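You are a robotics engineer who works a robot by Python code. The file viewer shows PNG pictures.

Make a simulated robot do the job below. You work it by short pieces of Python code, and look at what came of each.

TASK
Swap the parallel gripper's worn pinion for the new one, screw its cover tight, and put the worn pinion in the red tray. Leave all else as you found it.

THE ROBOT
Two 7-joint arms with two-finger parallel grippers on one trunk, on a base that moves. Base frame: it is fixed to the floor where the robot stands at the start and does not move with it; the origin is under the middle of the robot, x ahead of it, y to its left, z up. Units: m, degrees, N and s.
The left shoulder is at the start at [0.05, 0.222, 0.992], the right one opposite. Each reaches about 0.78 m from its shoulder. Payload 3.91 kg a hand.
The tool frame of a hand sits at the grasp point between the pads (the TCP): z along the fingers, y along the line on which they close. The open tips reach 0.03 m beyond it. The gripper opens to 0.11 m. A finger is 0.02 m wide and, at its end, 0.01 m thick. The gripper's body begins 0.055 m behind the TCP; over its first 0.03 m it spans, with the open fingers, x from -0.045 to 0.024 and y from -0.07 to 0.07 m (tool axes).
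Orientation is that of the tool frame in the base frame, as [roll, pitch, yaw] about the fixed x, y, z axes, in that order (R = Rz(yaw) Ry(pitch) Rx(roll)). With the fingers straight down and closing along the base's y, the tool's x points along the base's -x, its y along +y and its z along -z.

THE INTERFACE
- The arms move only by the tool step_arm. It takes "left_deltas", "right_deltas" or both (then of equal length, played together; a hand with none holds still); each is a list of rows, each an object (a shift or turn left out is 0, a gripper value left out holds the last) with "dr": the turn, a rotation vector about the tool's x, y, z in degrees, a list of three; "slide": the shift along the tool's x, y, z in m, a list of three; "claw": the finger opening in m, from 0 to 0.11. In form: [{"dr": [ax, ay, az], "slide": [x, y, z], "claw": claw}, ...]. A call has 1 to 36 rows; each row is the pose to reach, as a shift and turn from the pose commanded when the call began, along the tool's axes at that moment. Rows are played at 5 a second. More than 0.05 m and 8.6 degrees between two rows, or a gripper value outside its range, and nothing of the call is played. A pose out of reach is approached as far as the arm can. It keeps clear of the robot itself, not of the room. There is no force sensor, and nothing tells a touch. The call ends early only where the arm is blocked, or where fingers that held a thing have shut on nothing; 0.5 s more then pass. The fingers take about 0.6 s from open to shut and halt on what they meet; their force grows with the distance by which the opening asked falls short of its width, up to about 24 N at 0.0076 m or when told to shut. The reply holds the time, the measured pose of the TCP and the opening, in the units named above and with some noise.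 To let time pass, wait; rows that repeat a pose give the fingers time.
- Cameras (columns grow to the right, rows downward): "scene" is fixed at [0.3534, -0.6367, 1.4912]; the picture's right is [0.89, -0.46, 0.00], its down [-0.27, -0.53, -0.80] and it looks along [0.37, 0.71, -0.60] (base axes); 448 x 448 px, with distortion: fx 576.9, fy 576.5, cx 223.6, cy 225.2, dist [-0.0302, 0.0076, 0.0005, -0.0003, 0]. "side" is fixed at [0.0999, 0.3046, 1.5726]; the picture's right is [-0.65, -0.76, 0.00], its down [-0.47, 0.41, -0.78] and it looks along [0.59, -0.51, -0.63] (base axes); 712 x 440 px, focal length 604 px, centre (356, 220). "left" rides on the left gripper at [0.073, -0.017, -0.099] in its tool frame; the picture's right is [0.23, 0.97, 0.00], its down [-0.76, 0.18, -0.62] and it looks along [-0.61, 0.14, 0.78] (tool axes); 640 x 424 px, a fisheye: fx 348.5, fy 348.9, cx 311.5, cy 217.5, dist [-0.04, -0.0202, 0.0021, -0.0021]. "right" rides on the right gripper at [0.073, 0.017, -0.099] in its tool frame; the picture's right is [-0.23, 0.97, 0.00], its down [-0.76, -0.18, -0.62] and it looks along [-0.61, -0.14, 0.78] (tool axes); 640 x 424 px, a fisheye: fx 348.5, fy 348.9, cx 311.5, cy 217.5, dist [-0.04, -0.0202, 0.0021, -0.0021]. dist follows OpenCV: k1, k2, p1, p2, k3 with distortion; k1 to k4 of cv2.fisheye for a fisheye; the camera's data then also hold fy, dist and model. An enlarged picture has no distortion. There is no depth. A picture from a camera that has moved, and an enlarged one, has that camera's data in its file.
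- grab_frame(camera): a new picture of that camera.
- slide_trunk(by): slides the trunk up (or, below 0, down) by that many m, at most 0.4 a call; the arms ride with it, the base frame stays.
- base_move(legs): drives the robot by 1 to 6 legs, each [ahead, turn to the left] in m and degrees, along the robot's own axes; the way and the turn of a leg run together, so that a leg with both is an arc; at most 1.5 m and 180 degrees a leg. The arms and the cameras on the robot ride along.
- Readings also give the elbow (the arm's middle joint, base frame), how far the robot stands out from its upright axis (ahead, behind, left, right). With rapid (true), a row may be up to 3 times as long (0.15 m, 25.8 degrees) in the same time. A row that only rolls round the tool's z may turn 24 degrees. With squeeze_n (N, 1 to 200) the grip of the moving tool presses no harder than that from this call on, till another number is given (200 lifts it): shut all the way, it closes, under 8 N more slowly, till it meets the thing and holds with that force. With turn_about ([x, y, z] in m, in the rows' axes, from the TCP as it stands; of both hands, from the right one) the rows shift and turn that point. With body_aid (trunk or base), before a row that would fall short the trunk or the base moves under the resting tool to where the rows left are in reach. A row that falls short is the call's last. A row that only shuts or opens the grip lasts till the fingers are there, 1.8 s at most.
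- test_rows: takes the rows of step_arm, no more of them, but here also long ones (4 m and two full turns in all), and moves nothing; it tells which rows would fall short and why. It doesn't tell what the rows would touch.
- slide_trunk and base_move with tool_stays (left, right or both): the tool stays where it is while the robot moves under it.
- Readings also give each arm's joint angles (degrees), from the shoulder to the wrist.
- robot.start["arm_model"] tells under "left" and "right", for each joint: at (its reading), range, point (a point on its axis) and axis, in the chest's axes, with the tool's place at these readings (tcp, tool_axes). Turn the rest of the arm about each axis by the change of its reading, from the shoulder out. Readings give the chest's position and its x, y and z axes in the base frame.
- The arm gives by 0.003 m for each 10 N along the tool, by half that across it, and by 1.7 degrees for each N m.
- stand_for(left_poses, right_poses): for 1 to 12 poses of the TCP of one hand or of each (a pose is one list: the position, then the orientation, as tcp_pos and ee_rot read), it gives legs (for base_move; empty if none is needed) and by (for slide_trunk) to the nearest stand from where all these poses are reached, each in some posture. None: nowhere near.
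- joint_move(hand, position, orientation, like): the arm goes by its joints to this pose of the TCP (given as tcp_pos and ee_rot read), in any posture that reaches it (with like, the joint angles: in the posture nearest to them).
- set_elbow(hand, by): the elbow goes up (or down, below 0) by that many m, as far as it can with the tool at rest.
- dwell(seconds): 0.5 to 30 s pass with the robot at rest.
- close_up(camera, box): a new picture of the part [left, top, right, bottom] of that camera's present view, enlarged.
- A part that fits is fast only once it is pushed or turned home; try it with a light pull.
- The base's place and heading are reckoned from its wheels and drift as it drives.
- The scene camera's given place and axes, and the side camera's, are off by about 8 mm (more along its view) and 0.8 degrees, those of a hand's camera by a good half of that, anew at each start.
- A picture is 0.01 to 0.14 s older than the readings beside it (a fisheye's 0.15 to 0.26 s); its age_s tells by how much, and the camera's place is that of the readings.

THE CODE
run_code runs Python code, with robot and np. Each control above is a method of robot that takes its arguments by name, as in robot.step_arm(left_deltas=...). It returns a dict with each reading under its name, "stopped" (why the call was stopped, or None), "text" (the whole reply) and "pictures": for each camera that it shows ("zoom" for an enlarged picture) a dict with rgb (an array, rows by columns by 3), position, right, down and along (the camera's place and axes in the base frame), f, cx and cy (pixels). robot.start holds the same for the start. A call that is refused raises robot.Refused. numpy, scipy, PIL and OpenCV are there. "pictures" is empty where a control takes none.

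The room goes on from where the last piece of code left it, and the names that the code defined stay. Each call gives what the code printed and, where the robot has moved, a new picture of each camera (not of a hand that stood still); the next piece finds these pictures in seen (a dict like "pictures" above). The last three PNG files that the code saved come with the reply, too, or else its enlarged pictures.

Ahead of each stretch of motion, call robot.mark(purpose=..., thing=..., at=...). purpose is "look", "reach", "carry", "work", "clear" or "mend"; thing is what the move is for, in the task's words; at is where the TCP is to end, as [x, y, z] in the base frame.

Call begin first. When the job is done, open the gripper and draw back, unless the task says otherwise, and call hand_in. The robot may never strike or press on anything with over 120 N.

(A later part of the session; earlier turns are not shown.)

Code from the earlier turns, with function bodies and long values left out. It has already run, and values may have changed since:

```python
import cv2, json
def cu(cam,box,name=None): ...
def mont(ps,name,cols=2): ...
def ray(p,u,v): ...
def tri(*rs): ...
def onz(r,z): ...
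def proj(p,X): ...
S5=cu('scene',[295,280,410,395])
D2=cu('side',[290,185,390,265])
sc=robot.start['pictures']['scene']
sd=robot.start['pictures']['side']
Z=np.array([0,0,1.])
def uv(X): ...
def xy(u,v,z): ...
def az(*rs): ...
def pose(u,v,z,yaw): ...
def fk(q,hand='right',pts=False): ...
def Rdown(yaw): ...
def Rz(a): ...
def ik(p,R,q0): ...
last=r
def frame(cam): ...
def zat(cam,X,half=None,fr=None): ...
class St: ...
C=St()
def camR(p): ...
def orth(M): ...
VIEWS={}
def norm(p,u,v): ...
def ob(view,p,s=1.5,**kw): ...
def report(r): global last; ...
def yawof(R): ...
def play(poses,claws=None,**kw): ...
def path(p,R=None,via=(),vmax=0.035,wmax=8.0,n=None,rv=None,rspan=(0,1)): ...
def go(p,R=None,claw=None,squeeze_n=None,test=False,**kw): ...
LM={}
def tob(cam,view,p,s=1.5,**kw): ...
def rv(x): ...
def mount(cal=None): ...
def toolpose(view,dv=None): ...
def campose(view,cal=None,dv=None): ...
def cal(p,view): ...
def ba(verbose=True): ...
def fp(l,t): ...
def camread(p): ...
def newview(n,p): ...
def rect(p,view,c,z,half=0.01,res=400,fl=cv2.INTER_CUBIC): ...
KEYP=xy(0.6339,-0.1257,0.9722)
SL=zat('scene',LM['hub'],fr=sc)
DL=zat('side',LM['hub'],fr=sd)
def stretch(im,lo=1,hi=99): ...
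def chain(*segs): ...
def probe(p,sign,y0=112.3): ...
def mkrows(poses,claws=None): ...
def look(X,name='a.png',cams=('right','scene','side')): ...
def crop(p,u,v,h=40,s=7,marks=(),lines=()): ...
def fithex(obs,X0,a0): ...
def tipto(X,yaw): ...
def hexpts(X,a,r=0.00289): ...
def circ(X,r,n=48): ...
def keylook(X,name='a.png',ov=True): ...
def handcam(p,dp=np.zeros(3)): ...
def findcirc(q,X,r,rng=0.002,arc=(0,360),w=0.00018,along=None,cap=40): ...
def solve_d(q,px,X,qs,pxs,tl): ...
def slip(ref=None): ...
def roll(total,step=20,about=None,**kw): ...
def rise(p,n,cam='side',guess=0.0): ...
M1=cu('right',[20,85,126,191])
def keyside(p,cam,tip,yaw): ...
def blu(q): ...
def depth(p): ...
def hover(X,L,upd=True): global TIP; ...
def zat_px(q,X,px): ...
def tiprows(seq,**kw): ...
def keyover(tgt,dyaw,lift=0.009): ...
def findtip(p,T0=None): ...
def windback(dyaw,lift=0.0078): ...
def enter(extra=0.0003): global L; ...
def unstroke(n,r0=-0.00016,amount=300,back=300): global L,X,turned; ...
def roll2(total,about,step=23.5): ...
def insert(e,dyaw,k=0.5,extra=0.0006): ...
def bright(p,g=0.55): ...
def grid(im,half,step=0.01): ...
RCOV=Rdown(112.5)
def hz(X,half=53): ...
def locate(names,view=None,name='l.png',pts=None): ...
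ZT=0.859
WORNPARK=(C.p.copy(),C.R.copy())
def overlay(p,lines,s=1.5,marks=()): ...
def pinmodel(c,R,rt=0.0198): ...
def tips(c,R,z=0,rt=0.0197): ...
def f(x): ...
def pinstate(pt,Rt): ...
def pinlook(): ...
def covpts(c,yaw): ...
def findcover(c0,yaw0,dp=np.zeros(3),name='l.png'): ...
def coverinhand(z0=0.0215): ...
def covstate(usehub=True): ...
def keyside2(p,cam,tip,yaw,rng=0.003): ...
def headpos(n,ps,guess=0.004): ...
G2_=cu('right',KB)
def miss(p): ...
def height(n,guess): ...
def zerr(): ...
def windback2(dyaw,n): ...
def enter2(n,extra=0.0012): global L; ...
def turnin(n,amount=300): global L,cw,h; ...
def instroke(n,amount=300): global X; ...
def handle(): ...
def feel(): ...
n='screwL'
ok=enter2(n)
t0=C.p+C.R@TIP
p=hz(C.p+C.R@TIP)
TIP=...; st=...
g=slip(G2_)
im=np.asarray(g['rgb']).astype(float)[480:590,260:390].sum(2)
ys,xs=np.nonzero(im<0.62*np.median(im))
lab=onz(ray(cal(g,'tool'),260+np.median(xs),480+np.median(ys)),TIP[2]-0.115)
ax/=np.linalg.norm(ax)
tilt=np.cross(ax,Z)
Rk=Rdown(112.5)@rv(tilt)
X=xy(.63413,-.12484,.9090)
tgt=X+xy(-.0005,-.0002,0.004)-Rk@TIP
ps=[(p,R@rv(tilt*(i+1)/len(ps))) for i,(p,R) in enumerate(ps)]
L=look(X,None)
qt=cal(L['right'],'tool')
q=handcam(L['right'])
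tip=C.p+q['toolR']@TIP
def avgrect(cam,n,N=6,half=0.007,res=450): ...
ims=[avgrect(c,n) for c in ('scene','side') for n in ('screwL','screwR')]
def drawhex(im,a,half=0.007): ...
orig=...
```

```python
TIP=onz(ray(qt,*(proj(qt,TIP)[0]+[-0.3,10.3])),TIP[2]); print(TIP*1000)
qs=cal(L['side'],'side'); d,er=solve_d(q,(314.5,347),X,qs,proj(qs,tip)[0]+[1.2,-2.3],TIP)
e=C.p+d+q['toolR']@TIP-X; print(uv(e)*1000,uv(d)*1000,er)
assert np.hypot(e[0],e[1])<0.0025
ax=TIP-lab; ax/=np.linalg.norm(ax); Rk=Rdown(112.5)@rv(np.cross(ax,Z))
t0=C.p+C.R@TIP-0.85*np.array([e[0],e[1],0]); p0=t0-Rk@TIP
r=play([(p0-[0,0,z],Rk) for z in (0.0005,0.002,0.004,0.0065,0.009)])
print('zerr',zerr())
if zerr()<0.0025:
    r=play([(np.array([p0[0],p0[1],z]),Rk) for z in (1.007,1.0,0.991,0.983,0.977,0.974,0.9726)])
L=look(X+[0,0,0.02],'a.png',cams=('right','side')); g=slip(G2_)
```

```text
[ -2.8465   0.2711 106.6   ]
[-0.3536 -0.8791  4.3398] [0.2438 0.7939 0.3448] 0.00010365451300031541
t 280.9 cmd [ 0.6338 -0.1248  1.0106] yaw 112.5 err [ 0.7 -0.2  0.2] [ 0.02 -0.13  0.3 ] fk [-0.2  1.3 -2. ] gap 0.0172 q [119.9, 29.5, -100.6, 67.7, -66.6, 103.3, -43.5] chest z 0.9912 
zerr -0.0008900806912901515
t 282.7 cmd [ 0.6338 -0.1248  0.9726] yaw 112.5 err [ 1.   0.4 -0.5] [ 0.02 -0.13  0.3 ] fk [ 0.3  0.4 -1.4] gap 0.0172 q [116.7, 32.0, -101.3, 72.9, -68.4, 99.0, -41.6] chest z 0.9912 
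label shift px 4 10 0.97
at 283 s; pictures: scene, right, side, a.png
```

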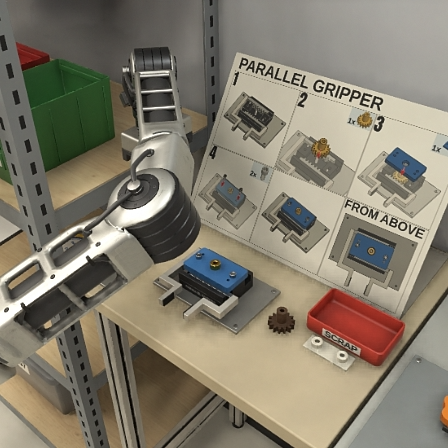

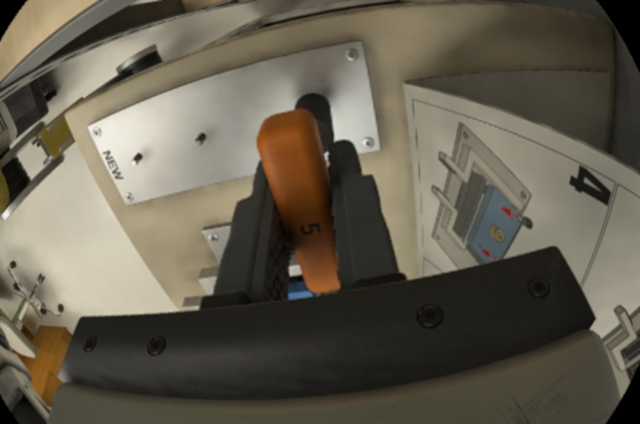

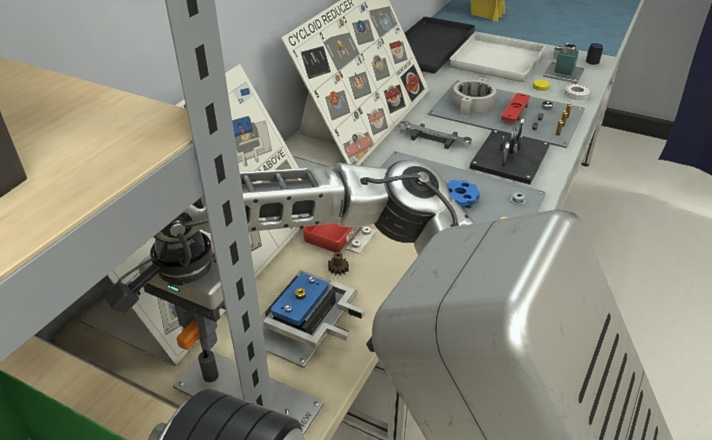

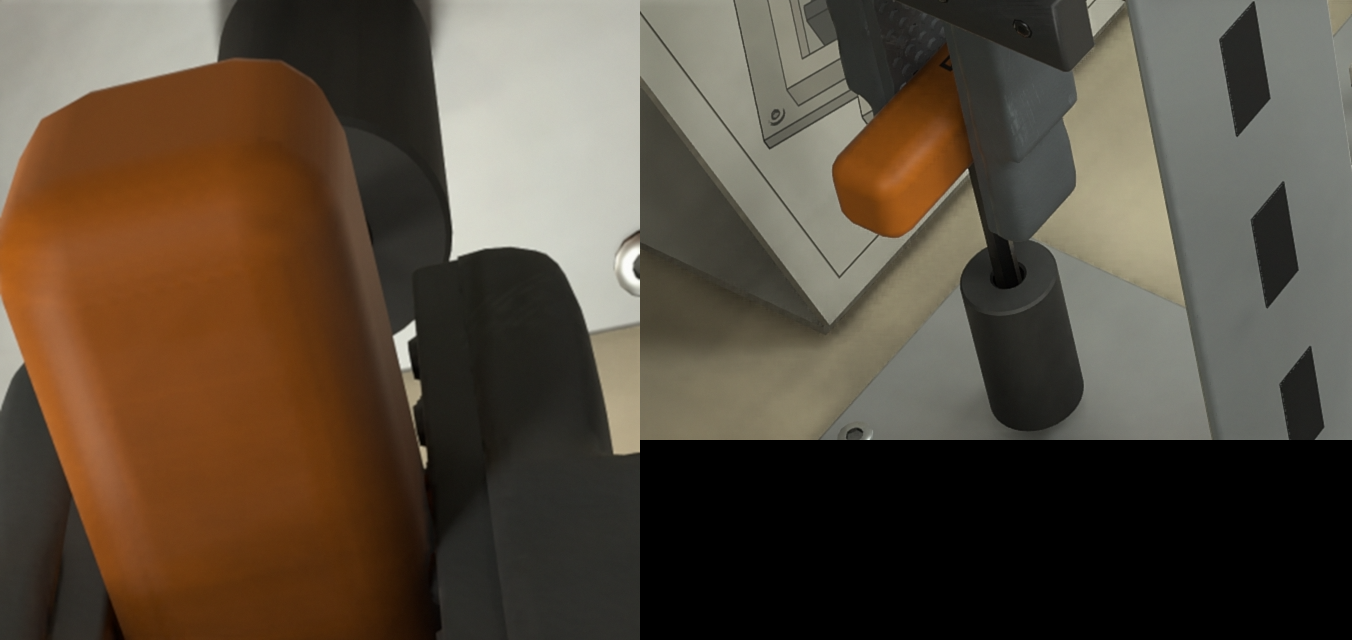

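```python
cs=[tri(ray(cal(S5,'scene'),*a),ray(cal(D2,'side'),*b))[0] for a,b in [((55,132),(345,308)),((150,35),(158,244)),((422,172),(328,62)),((332,288),(505,115))]]
TRAY=np.mean(cs,0); print([uv(c) for c in cs],uv(TRAY))
fl,e1=tri(ray(cal(D2,'side'),332,119),ray(cal(M1,'v5'),341,610)); print('floor corner',uv(fl),e1)
robot.mark(purpose="clear",thing="hex key",at=[float(x) for x in C.p])
r=play([(C.p,C.R)],[0.056])
robot.mark(purpose="reach",thing="worn pinion",at=[float(x) for x in WORNPARK[0]])
tgt=WORNPARK[0]+[0,0,0.022]
ps=path(tgt,RCOV,via=[C.p+xy(0,-0.14,0.02),tgt+[0,0,0.06]])
print([uv(p).round(3) for p,_ in ps])
r=play(ps+[ps[-1]],[None]*5+[0.036]*(len(ps)-4))
Hw=np.r_[WORNPARK[0][:2],ZT+0.0298]; p=hz(Hw); q=handcam(p); c,s=findcirc(bright(q),Hw,0.0079,rng=0.004,w=0.00015); print(uv(c-Hw)*1000,s)
HR=hz(LM['screwR']); VIEWS['tmp']=(C.p.copy(),q['toolR']); cr,_=findcirc(blu(handcam(HR)),LM['screwR'],0.0049,rng=0.003)
mont([crop(bright(p),*proj(q,c)[0],150,2,lines=[proj(q,circ(c,0.0079))]),drawhex(stretch(rect(HR,'tmp',uv(cr),cr[2],half=0.007,res=600)),44)],'a.png')
```

```text
[array([ 0.6066, -0.4412,  0.8871]), array([ 0.6746, -0.4404,  0.8868]), array([ 0.676 , -0.5531,  0.8859]), array([ 0.6074, -0.554 ,  0.8862])] [ 0.6411 -0.4972  0.8865]
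floor corner [ 0.6698 -0.5441  0.8694] 0.00025736329390401244
t 283.2 cmd [ 0.6338 -0.1248  0.9726] yaw 112.5 err [ 1.2  0.2 -0.7] [ 0.12 -0.13  0.3 ] fk [ 0.3  0.4 -1.4] gap 0.0566 q [116.7, 32.0, -101.3, 72.9, -68.4, 99.0, -41.7] chest z 0.9912 
[array([ 0.634, -0.131,  0.974]), array([ 0.633, -0.152,  0.976]), array([ 0.631, -0.183,  0.979]), array([ 0.628, -0.215,  0.982]), array([ 0.624, -0.247,  0.983]), array([ 0.618, -0.279,  0.982]), array([ 0.612, -0.311,  0.98 ]), array([ 0.604, -0.342,  0.975]), array([ 0.597, -0.373,  0.966]), array([ 0.589, -0.398,  0.95 ]), array([ 0.586, -0.407,  0.932]), array([ 0.586, -0.408,  0.926])]
t 286.0 cmd [ 0.586  -0.408   0.9257] yaw 112.5 err [ 1.5  0.8 -1.2] [-0.   0.1  0.3] fk [-0.   1.7 -1.5] gap 0.0364 q [119.3, 72.2, -104.5, 84.2, -82.5, 104.4, -70.5] chest z 0.9914 
[ 0.4076 -1.1713  0.    ] 27.005838247622894
code16:6: RuntimeWarning: invalid value encountered in divide
  a,b=np.percentile(im,[lo,hi]); return np.clip((im.astype(float)-a)/(b-a)*255,0,255).astype(np.uint8)
code16:6: RuntimeWarning: invalid value encountered in cast
  a,b=np.percentile(im,[lo,hi]); return np.clip((im.astype(float)-a)/(b-a)*255,0,255).astype(np.uint8)
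at 286 s; pictures: scene, right, side, a.png
```

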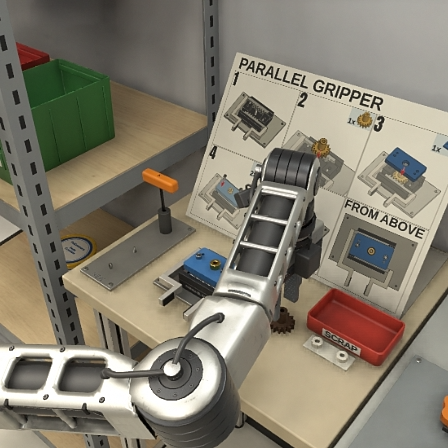

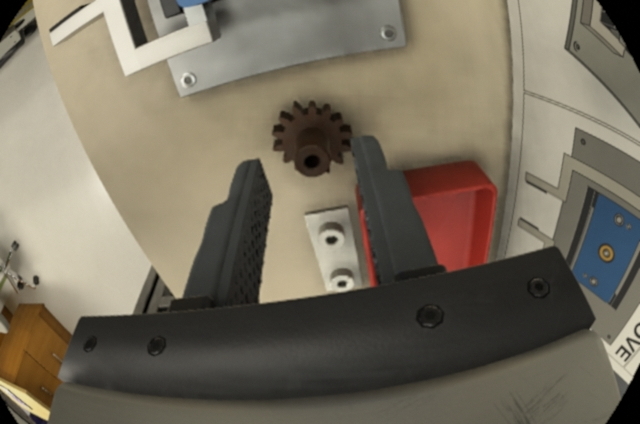

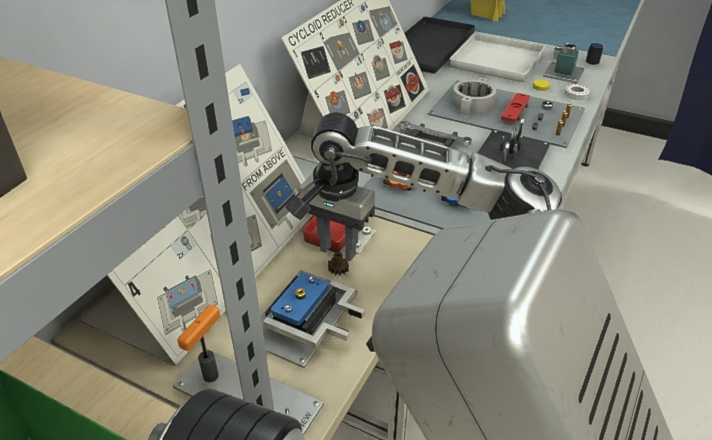

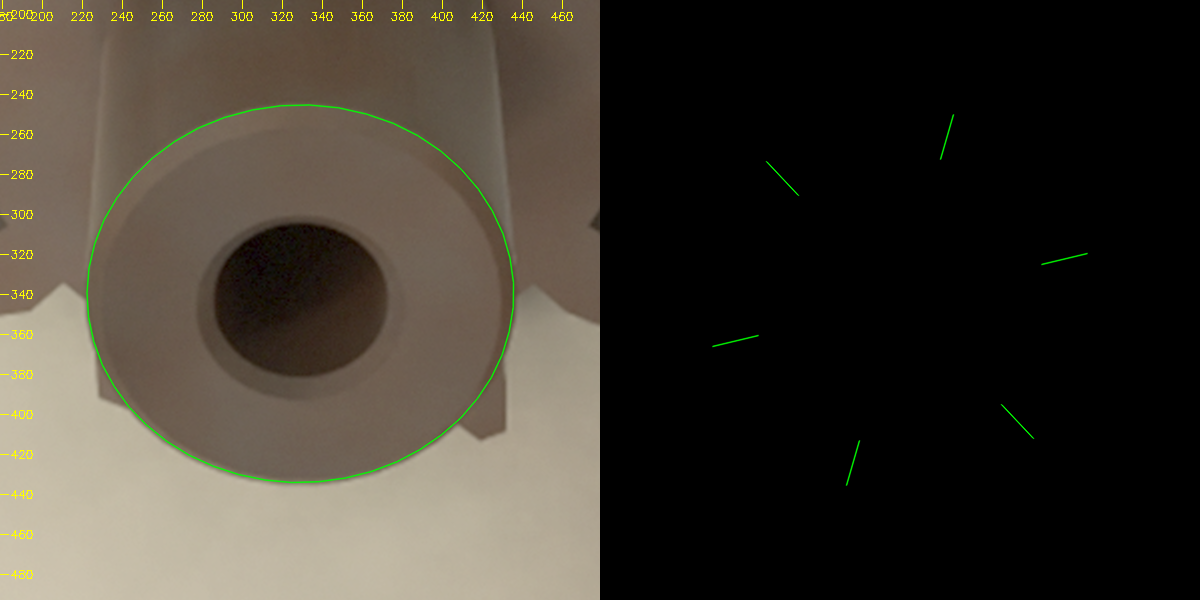

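```python
ps=path(WORNPARK[0]+xy(.0004,-.0008,0),n=4)
r=play(ps+[ps[-1]],[0.027]*len(ps)+[0.0])
assert 0.012<last['right_finger_gap']<0.017
tgt=xy(0.640,-0.494,0.9067)
robot.mark(purpose="carry",thing="worn pinion into the red tray",at=[float(x) for x in tgt])
ps=path(tgt+[0,0,0.006],via=[C.p+[0,0,0.06],C.p+[0,0,0.06],tgt+[0,0,0.06],tgt+[0,0,0.06]],vmax=0.024)
print([uv(p).round(3) for p,_ in ps])
r=play(ps+[(tgt+[0,0,0.002],C.R),(tgt,C.R)]); print(zerr())
L=look(np.r_[tgt[:2],0.875],'a.png')
```

```text
t 287.6 cmd [ 0.5864 -0.4088  0.9037] yaw 112.5 err [0.5 0.7 0.5] [0.1 0.1 0. ] fk [-0.8  0.2 -0.8] gap 0.0152 q [119.6, 73.4, -108.3, 85.7, -82.5, 100.8, -70.2] chest z 0.9911 
[array([ 0.586, -0.409,  0.909]), array([ 0.587, -0.409,  0.926]), array([ 0.59 , -0.415,  0.946]), array([ 0.6  , -0.431,  0.958]), array([ 0.612, -0.449,  0.961]), array([ 0.623, -0.468,  0.961]), array([ 0.634, -0.485,  0.954]), array([ 0.64 , -0.493,  0.935]), array([ 0.64 , -0.494,  0.918]), array([ 0.64 , -0.494,  0.913])]
t 290.2 cmd [ 0.64   -0.494   0.9067] yaw 112.5 err [ 0.6 -0.4  0.3] [ 0.1  0.  -0. ] fk [ 1.9 -0.5  1.2] gap 0.0151 q [114.6, 62.7, -109.0, 51.9, -83.2, 99.2, -94.0] chest z 0.9914 
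0.0007685331796816186
at 290 s; pictures: scene, right, side, a.png
```

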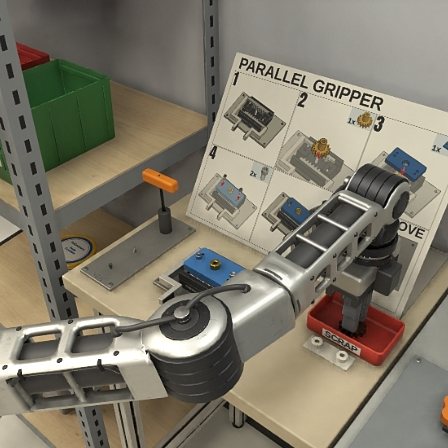

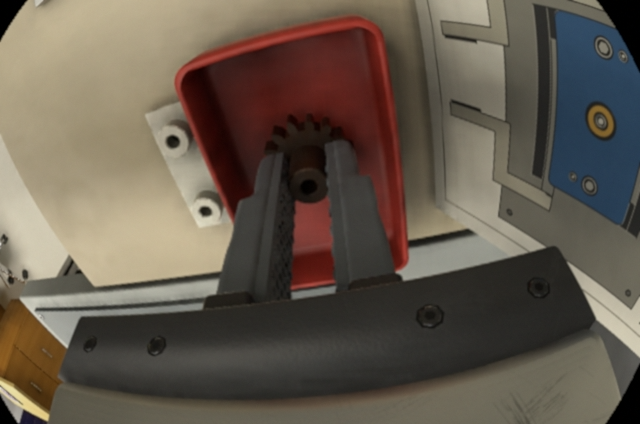

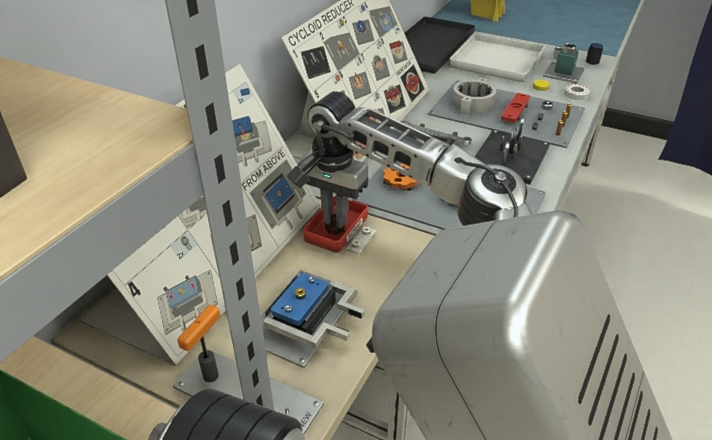

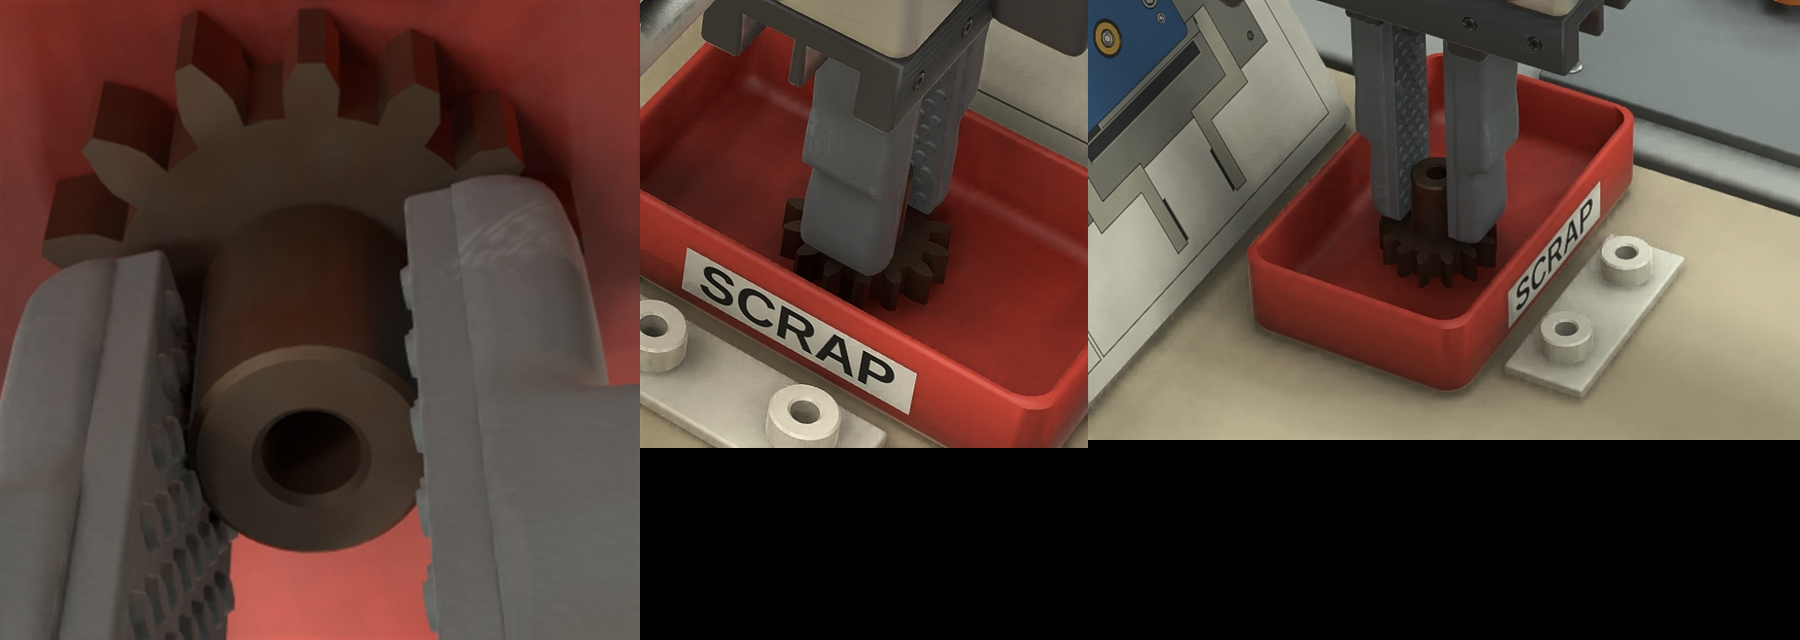

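```python
tgt=xy(0.52,-0.39,1.02)
robot.mark(purpose="clear",thing="worn pinion",at=[float(x) for x in tgt])
r=play([(C.p,C.R)],[0.032])
ps=path(tgt,via=[C.p+[0,0,0.08],C.p+[0,0,0.10]])
t=robot.test_rows(right_deltas=mkrows(ps))['text']; print(t)
assert 'every row' in t
r=play(ps+[ps[-1]],[None]*3+[0.11]*(len(ps)-2))
F=[zat('side',LM['hub']-[0,0,.008],fr=cal(sd,'side')),zat('side',TRAY,half=42,fr=cal(sd,'side')),zat('side',LM['keyhole']+[0,0,.03],half=50,fr=cal(sd,'side')),zat('scene',TRAY,half=55,fr=cal(sc,'scene'))]
mont(F,'a.png')
print([round(height(n,0)*1000,2) for n in ('screwL','screwR')])
```

```text
t 290.8 cmd [ 0.64   -0.494   0.9067] yaw 112.5 err [ 1.1 -0.9 -0.6] [-0.   0.1 -0. ] fk [ 1.7 -1.  -0.4] gap 0.0322 q [114.5, 62.8, -109.1, 52.0, -83.2, 99.1, -94.0] chest z 0.9913 
every row is in reach
t 293.2 cmd [ 0.52 -0.39  1.02] yaw 112.5 err [ 0.1  0.7 -2.2] [ 0.  -0.3  0.1] fk [ 2.1  0.8 -0.9] gap 0.1094 q [150.8, 72.3, -122.6, 92.2, -71.9, 115.1, -63.0] chest z 0.9927 
[0.12, -0.09]
at 293 s; pictures: scene, right, side, a.png
```

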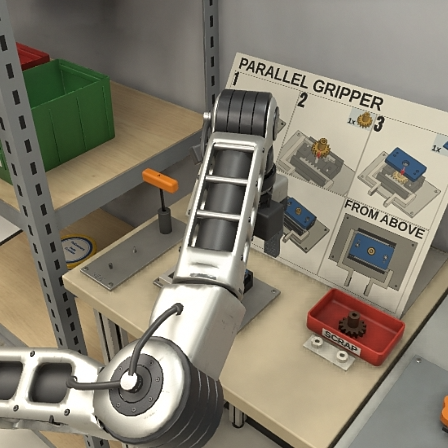

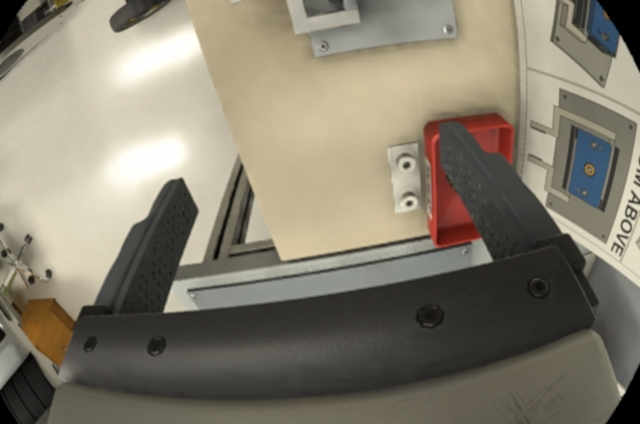

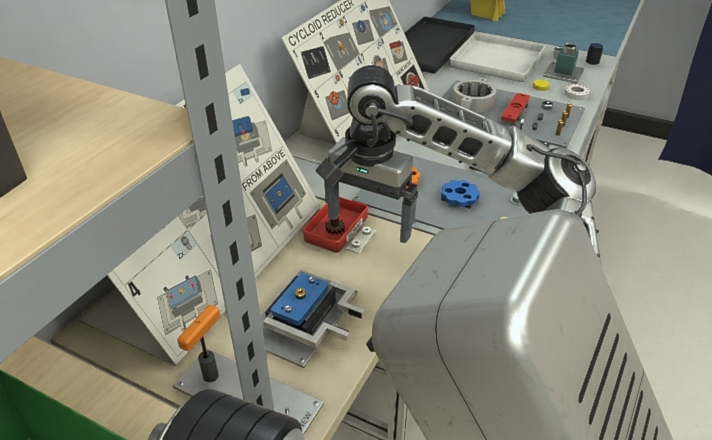

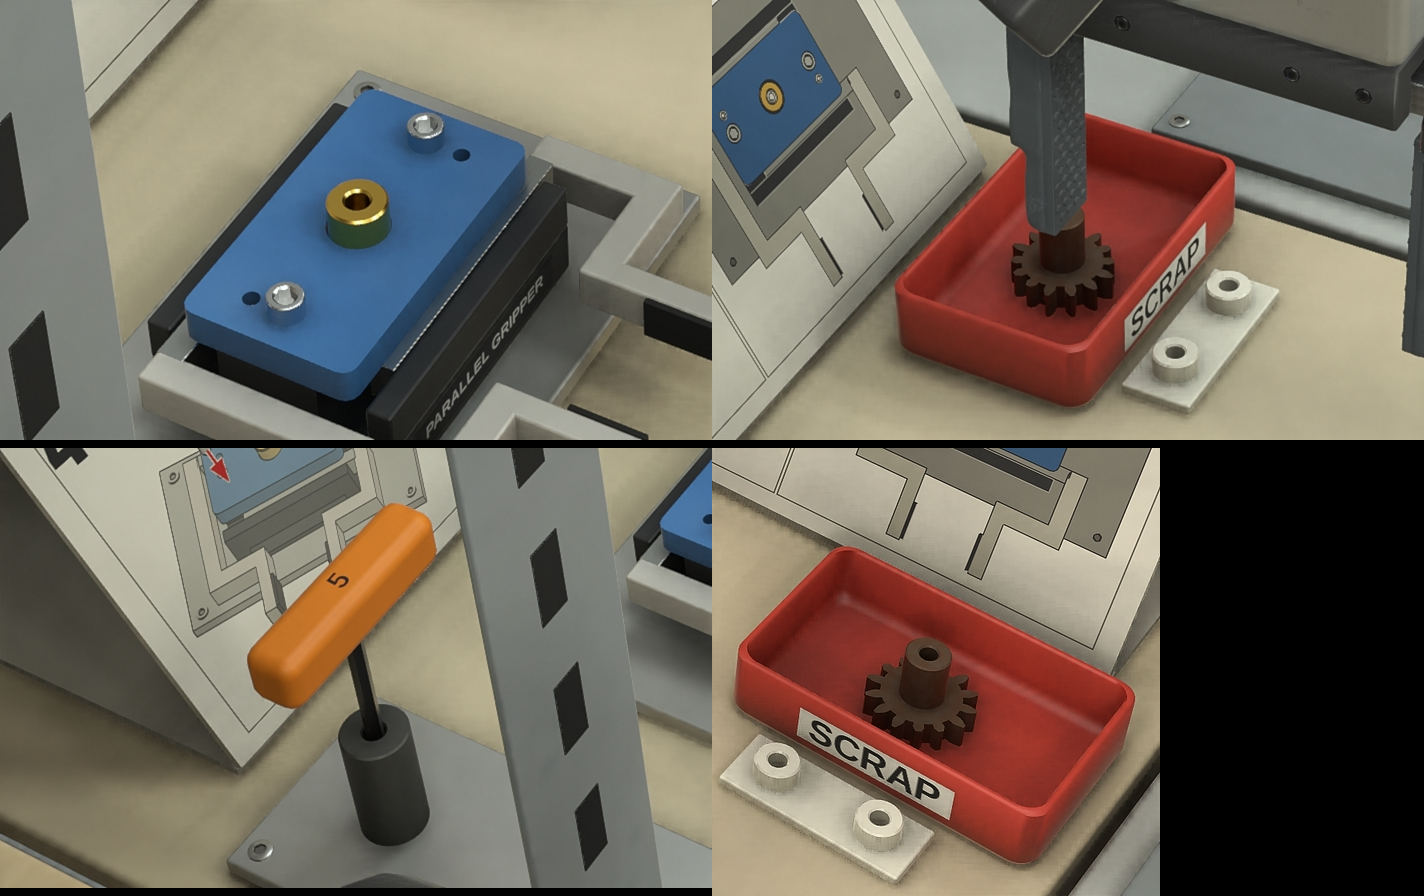

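Request:
hand_in()

```text
Handed in.
```

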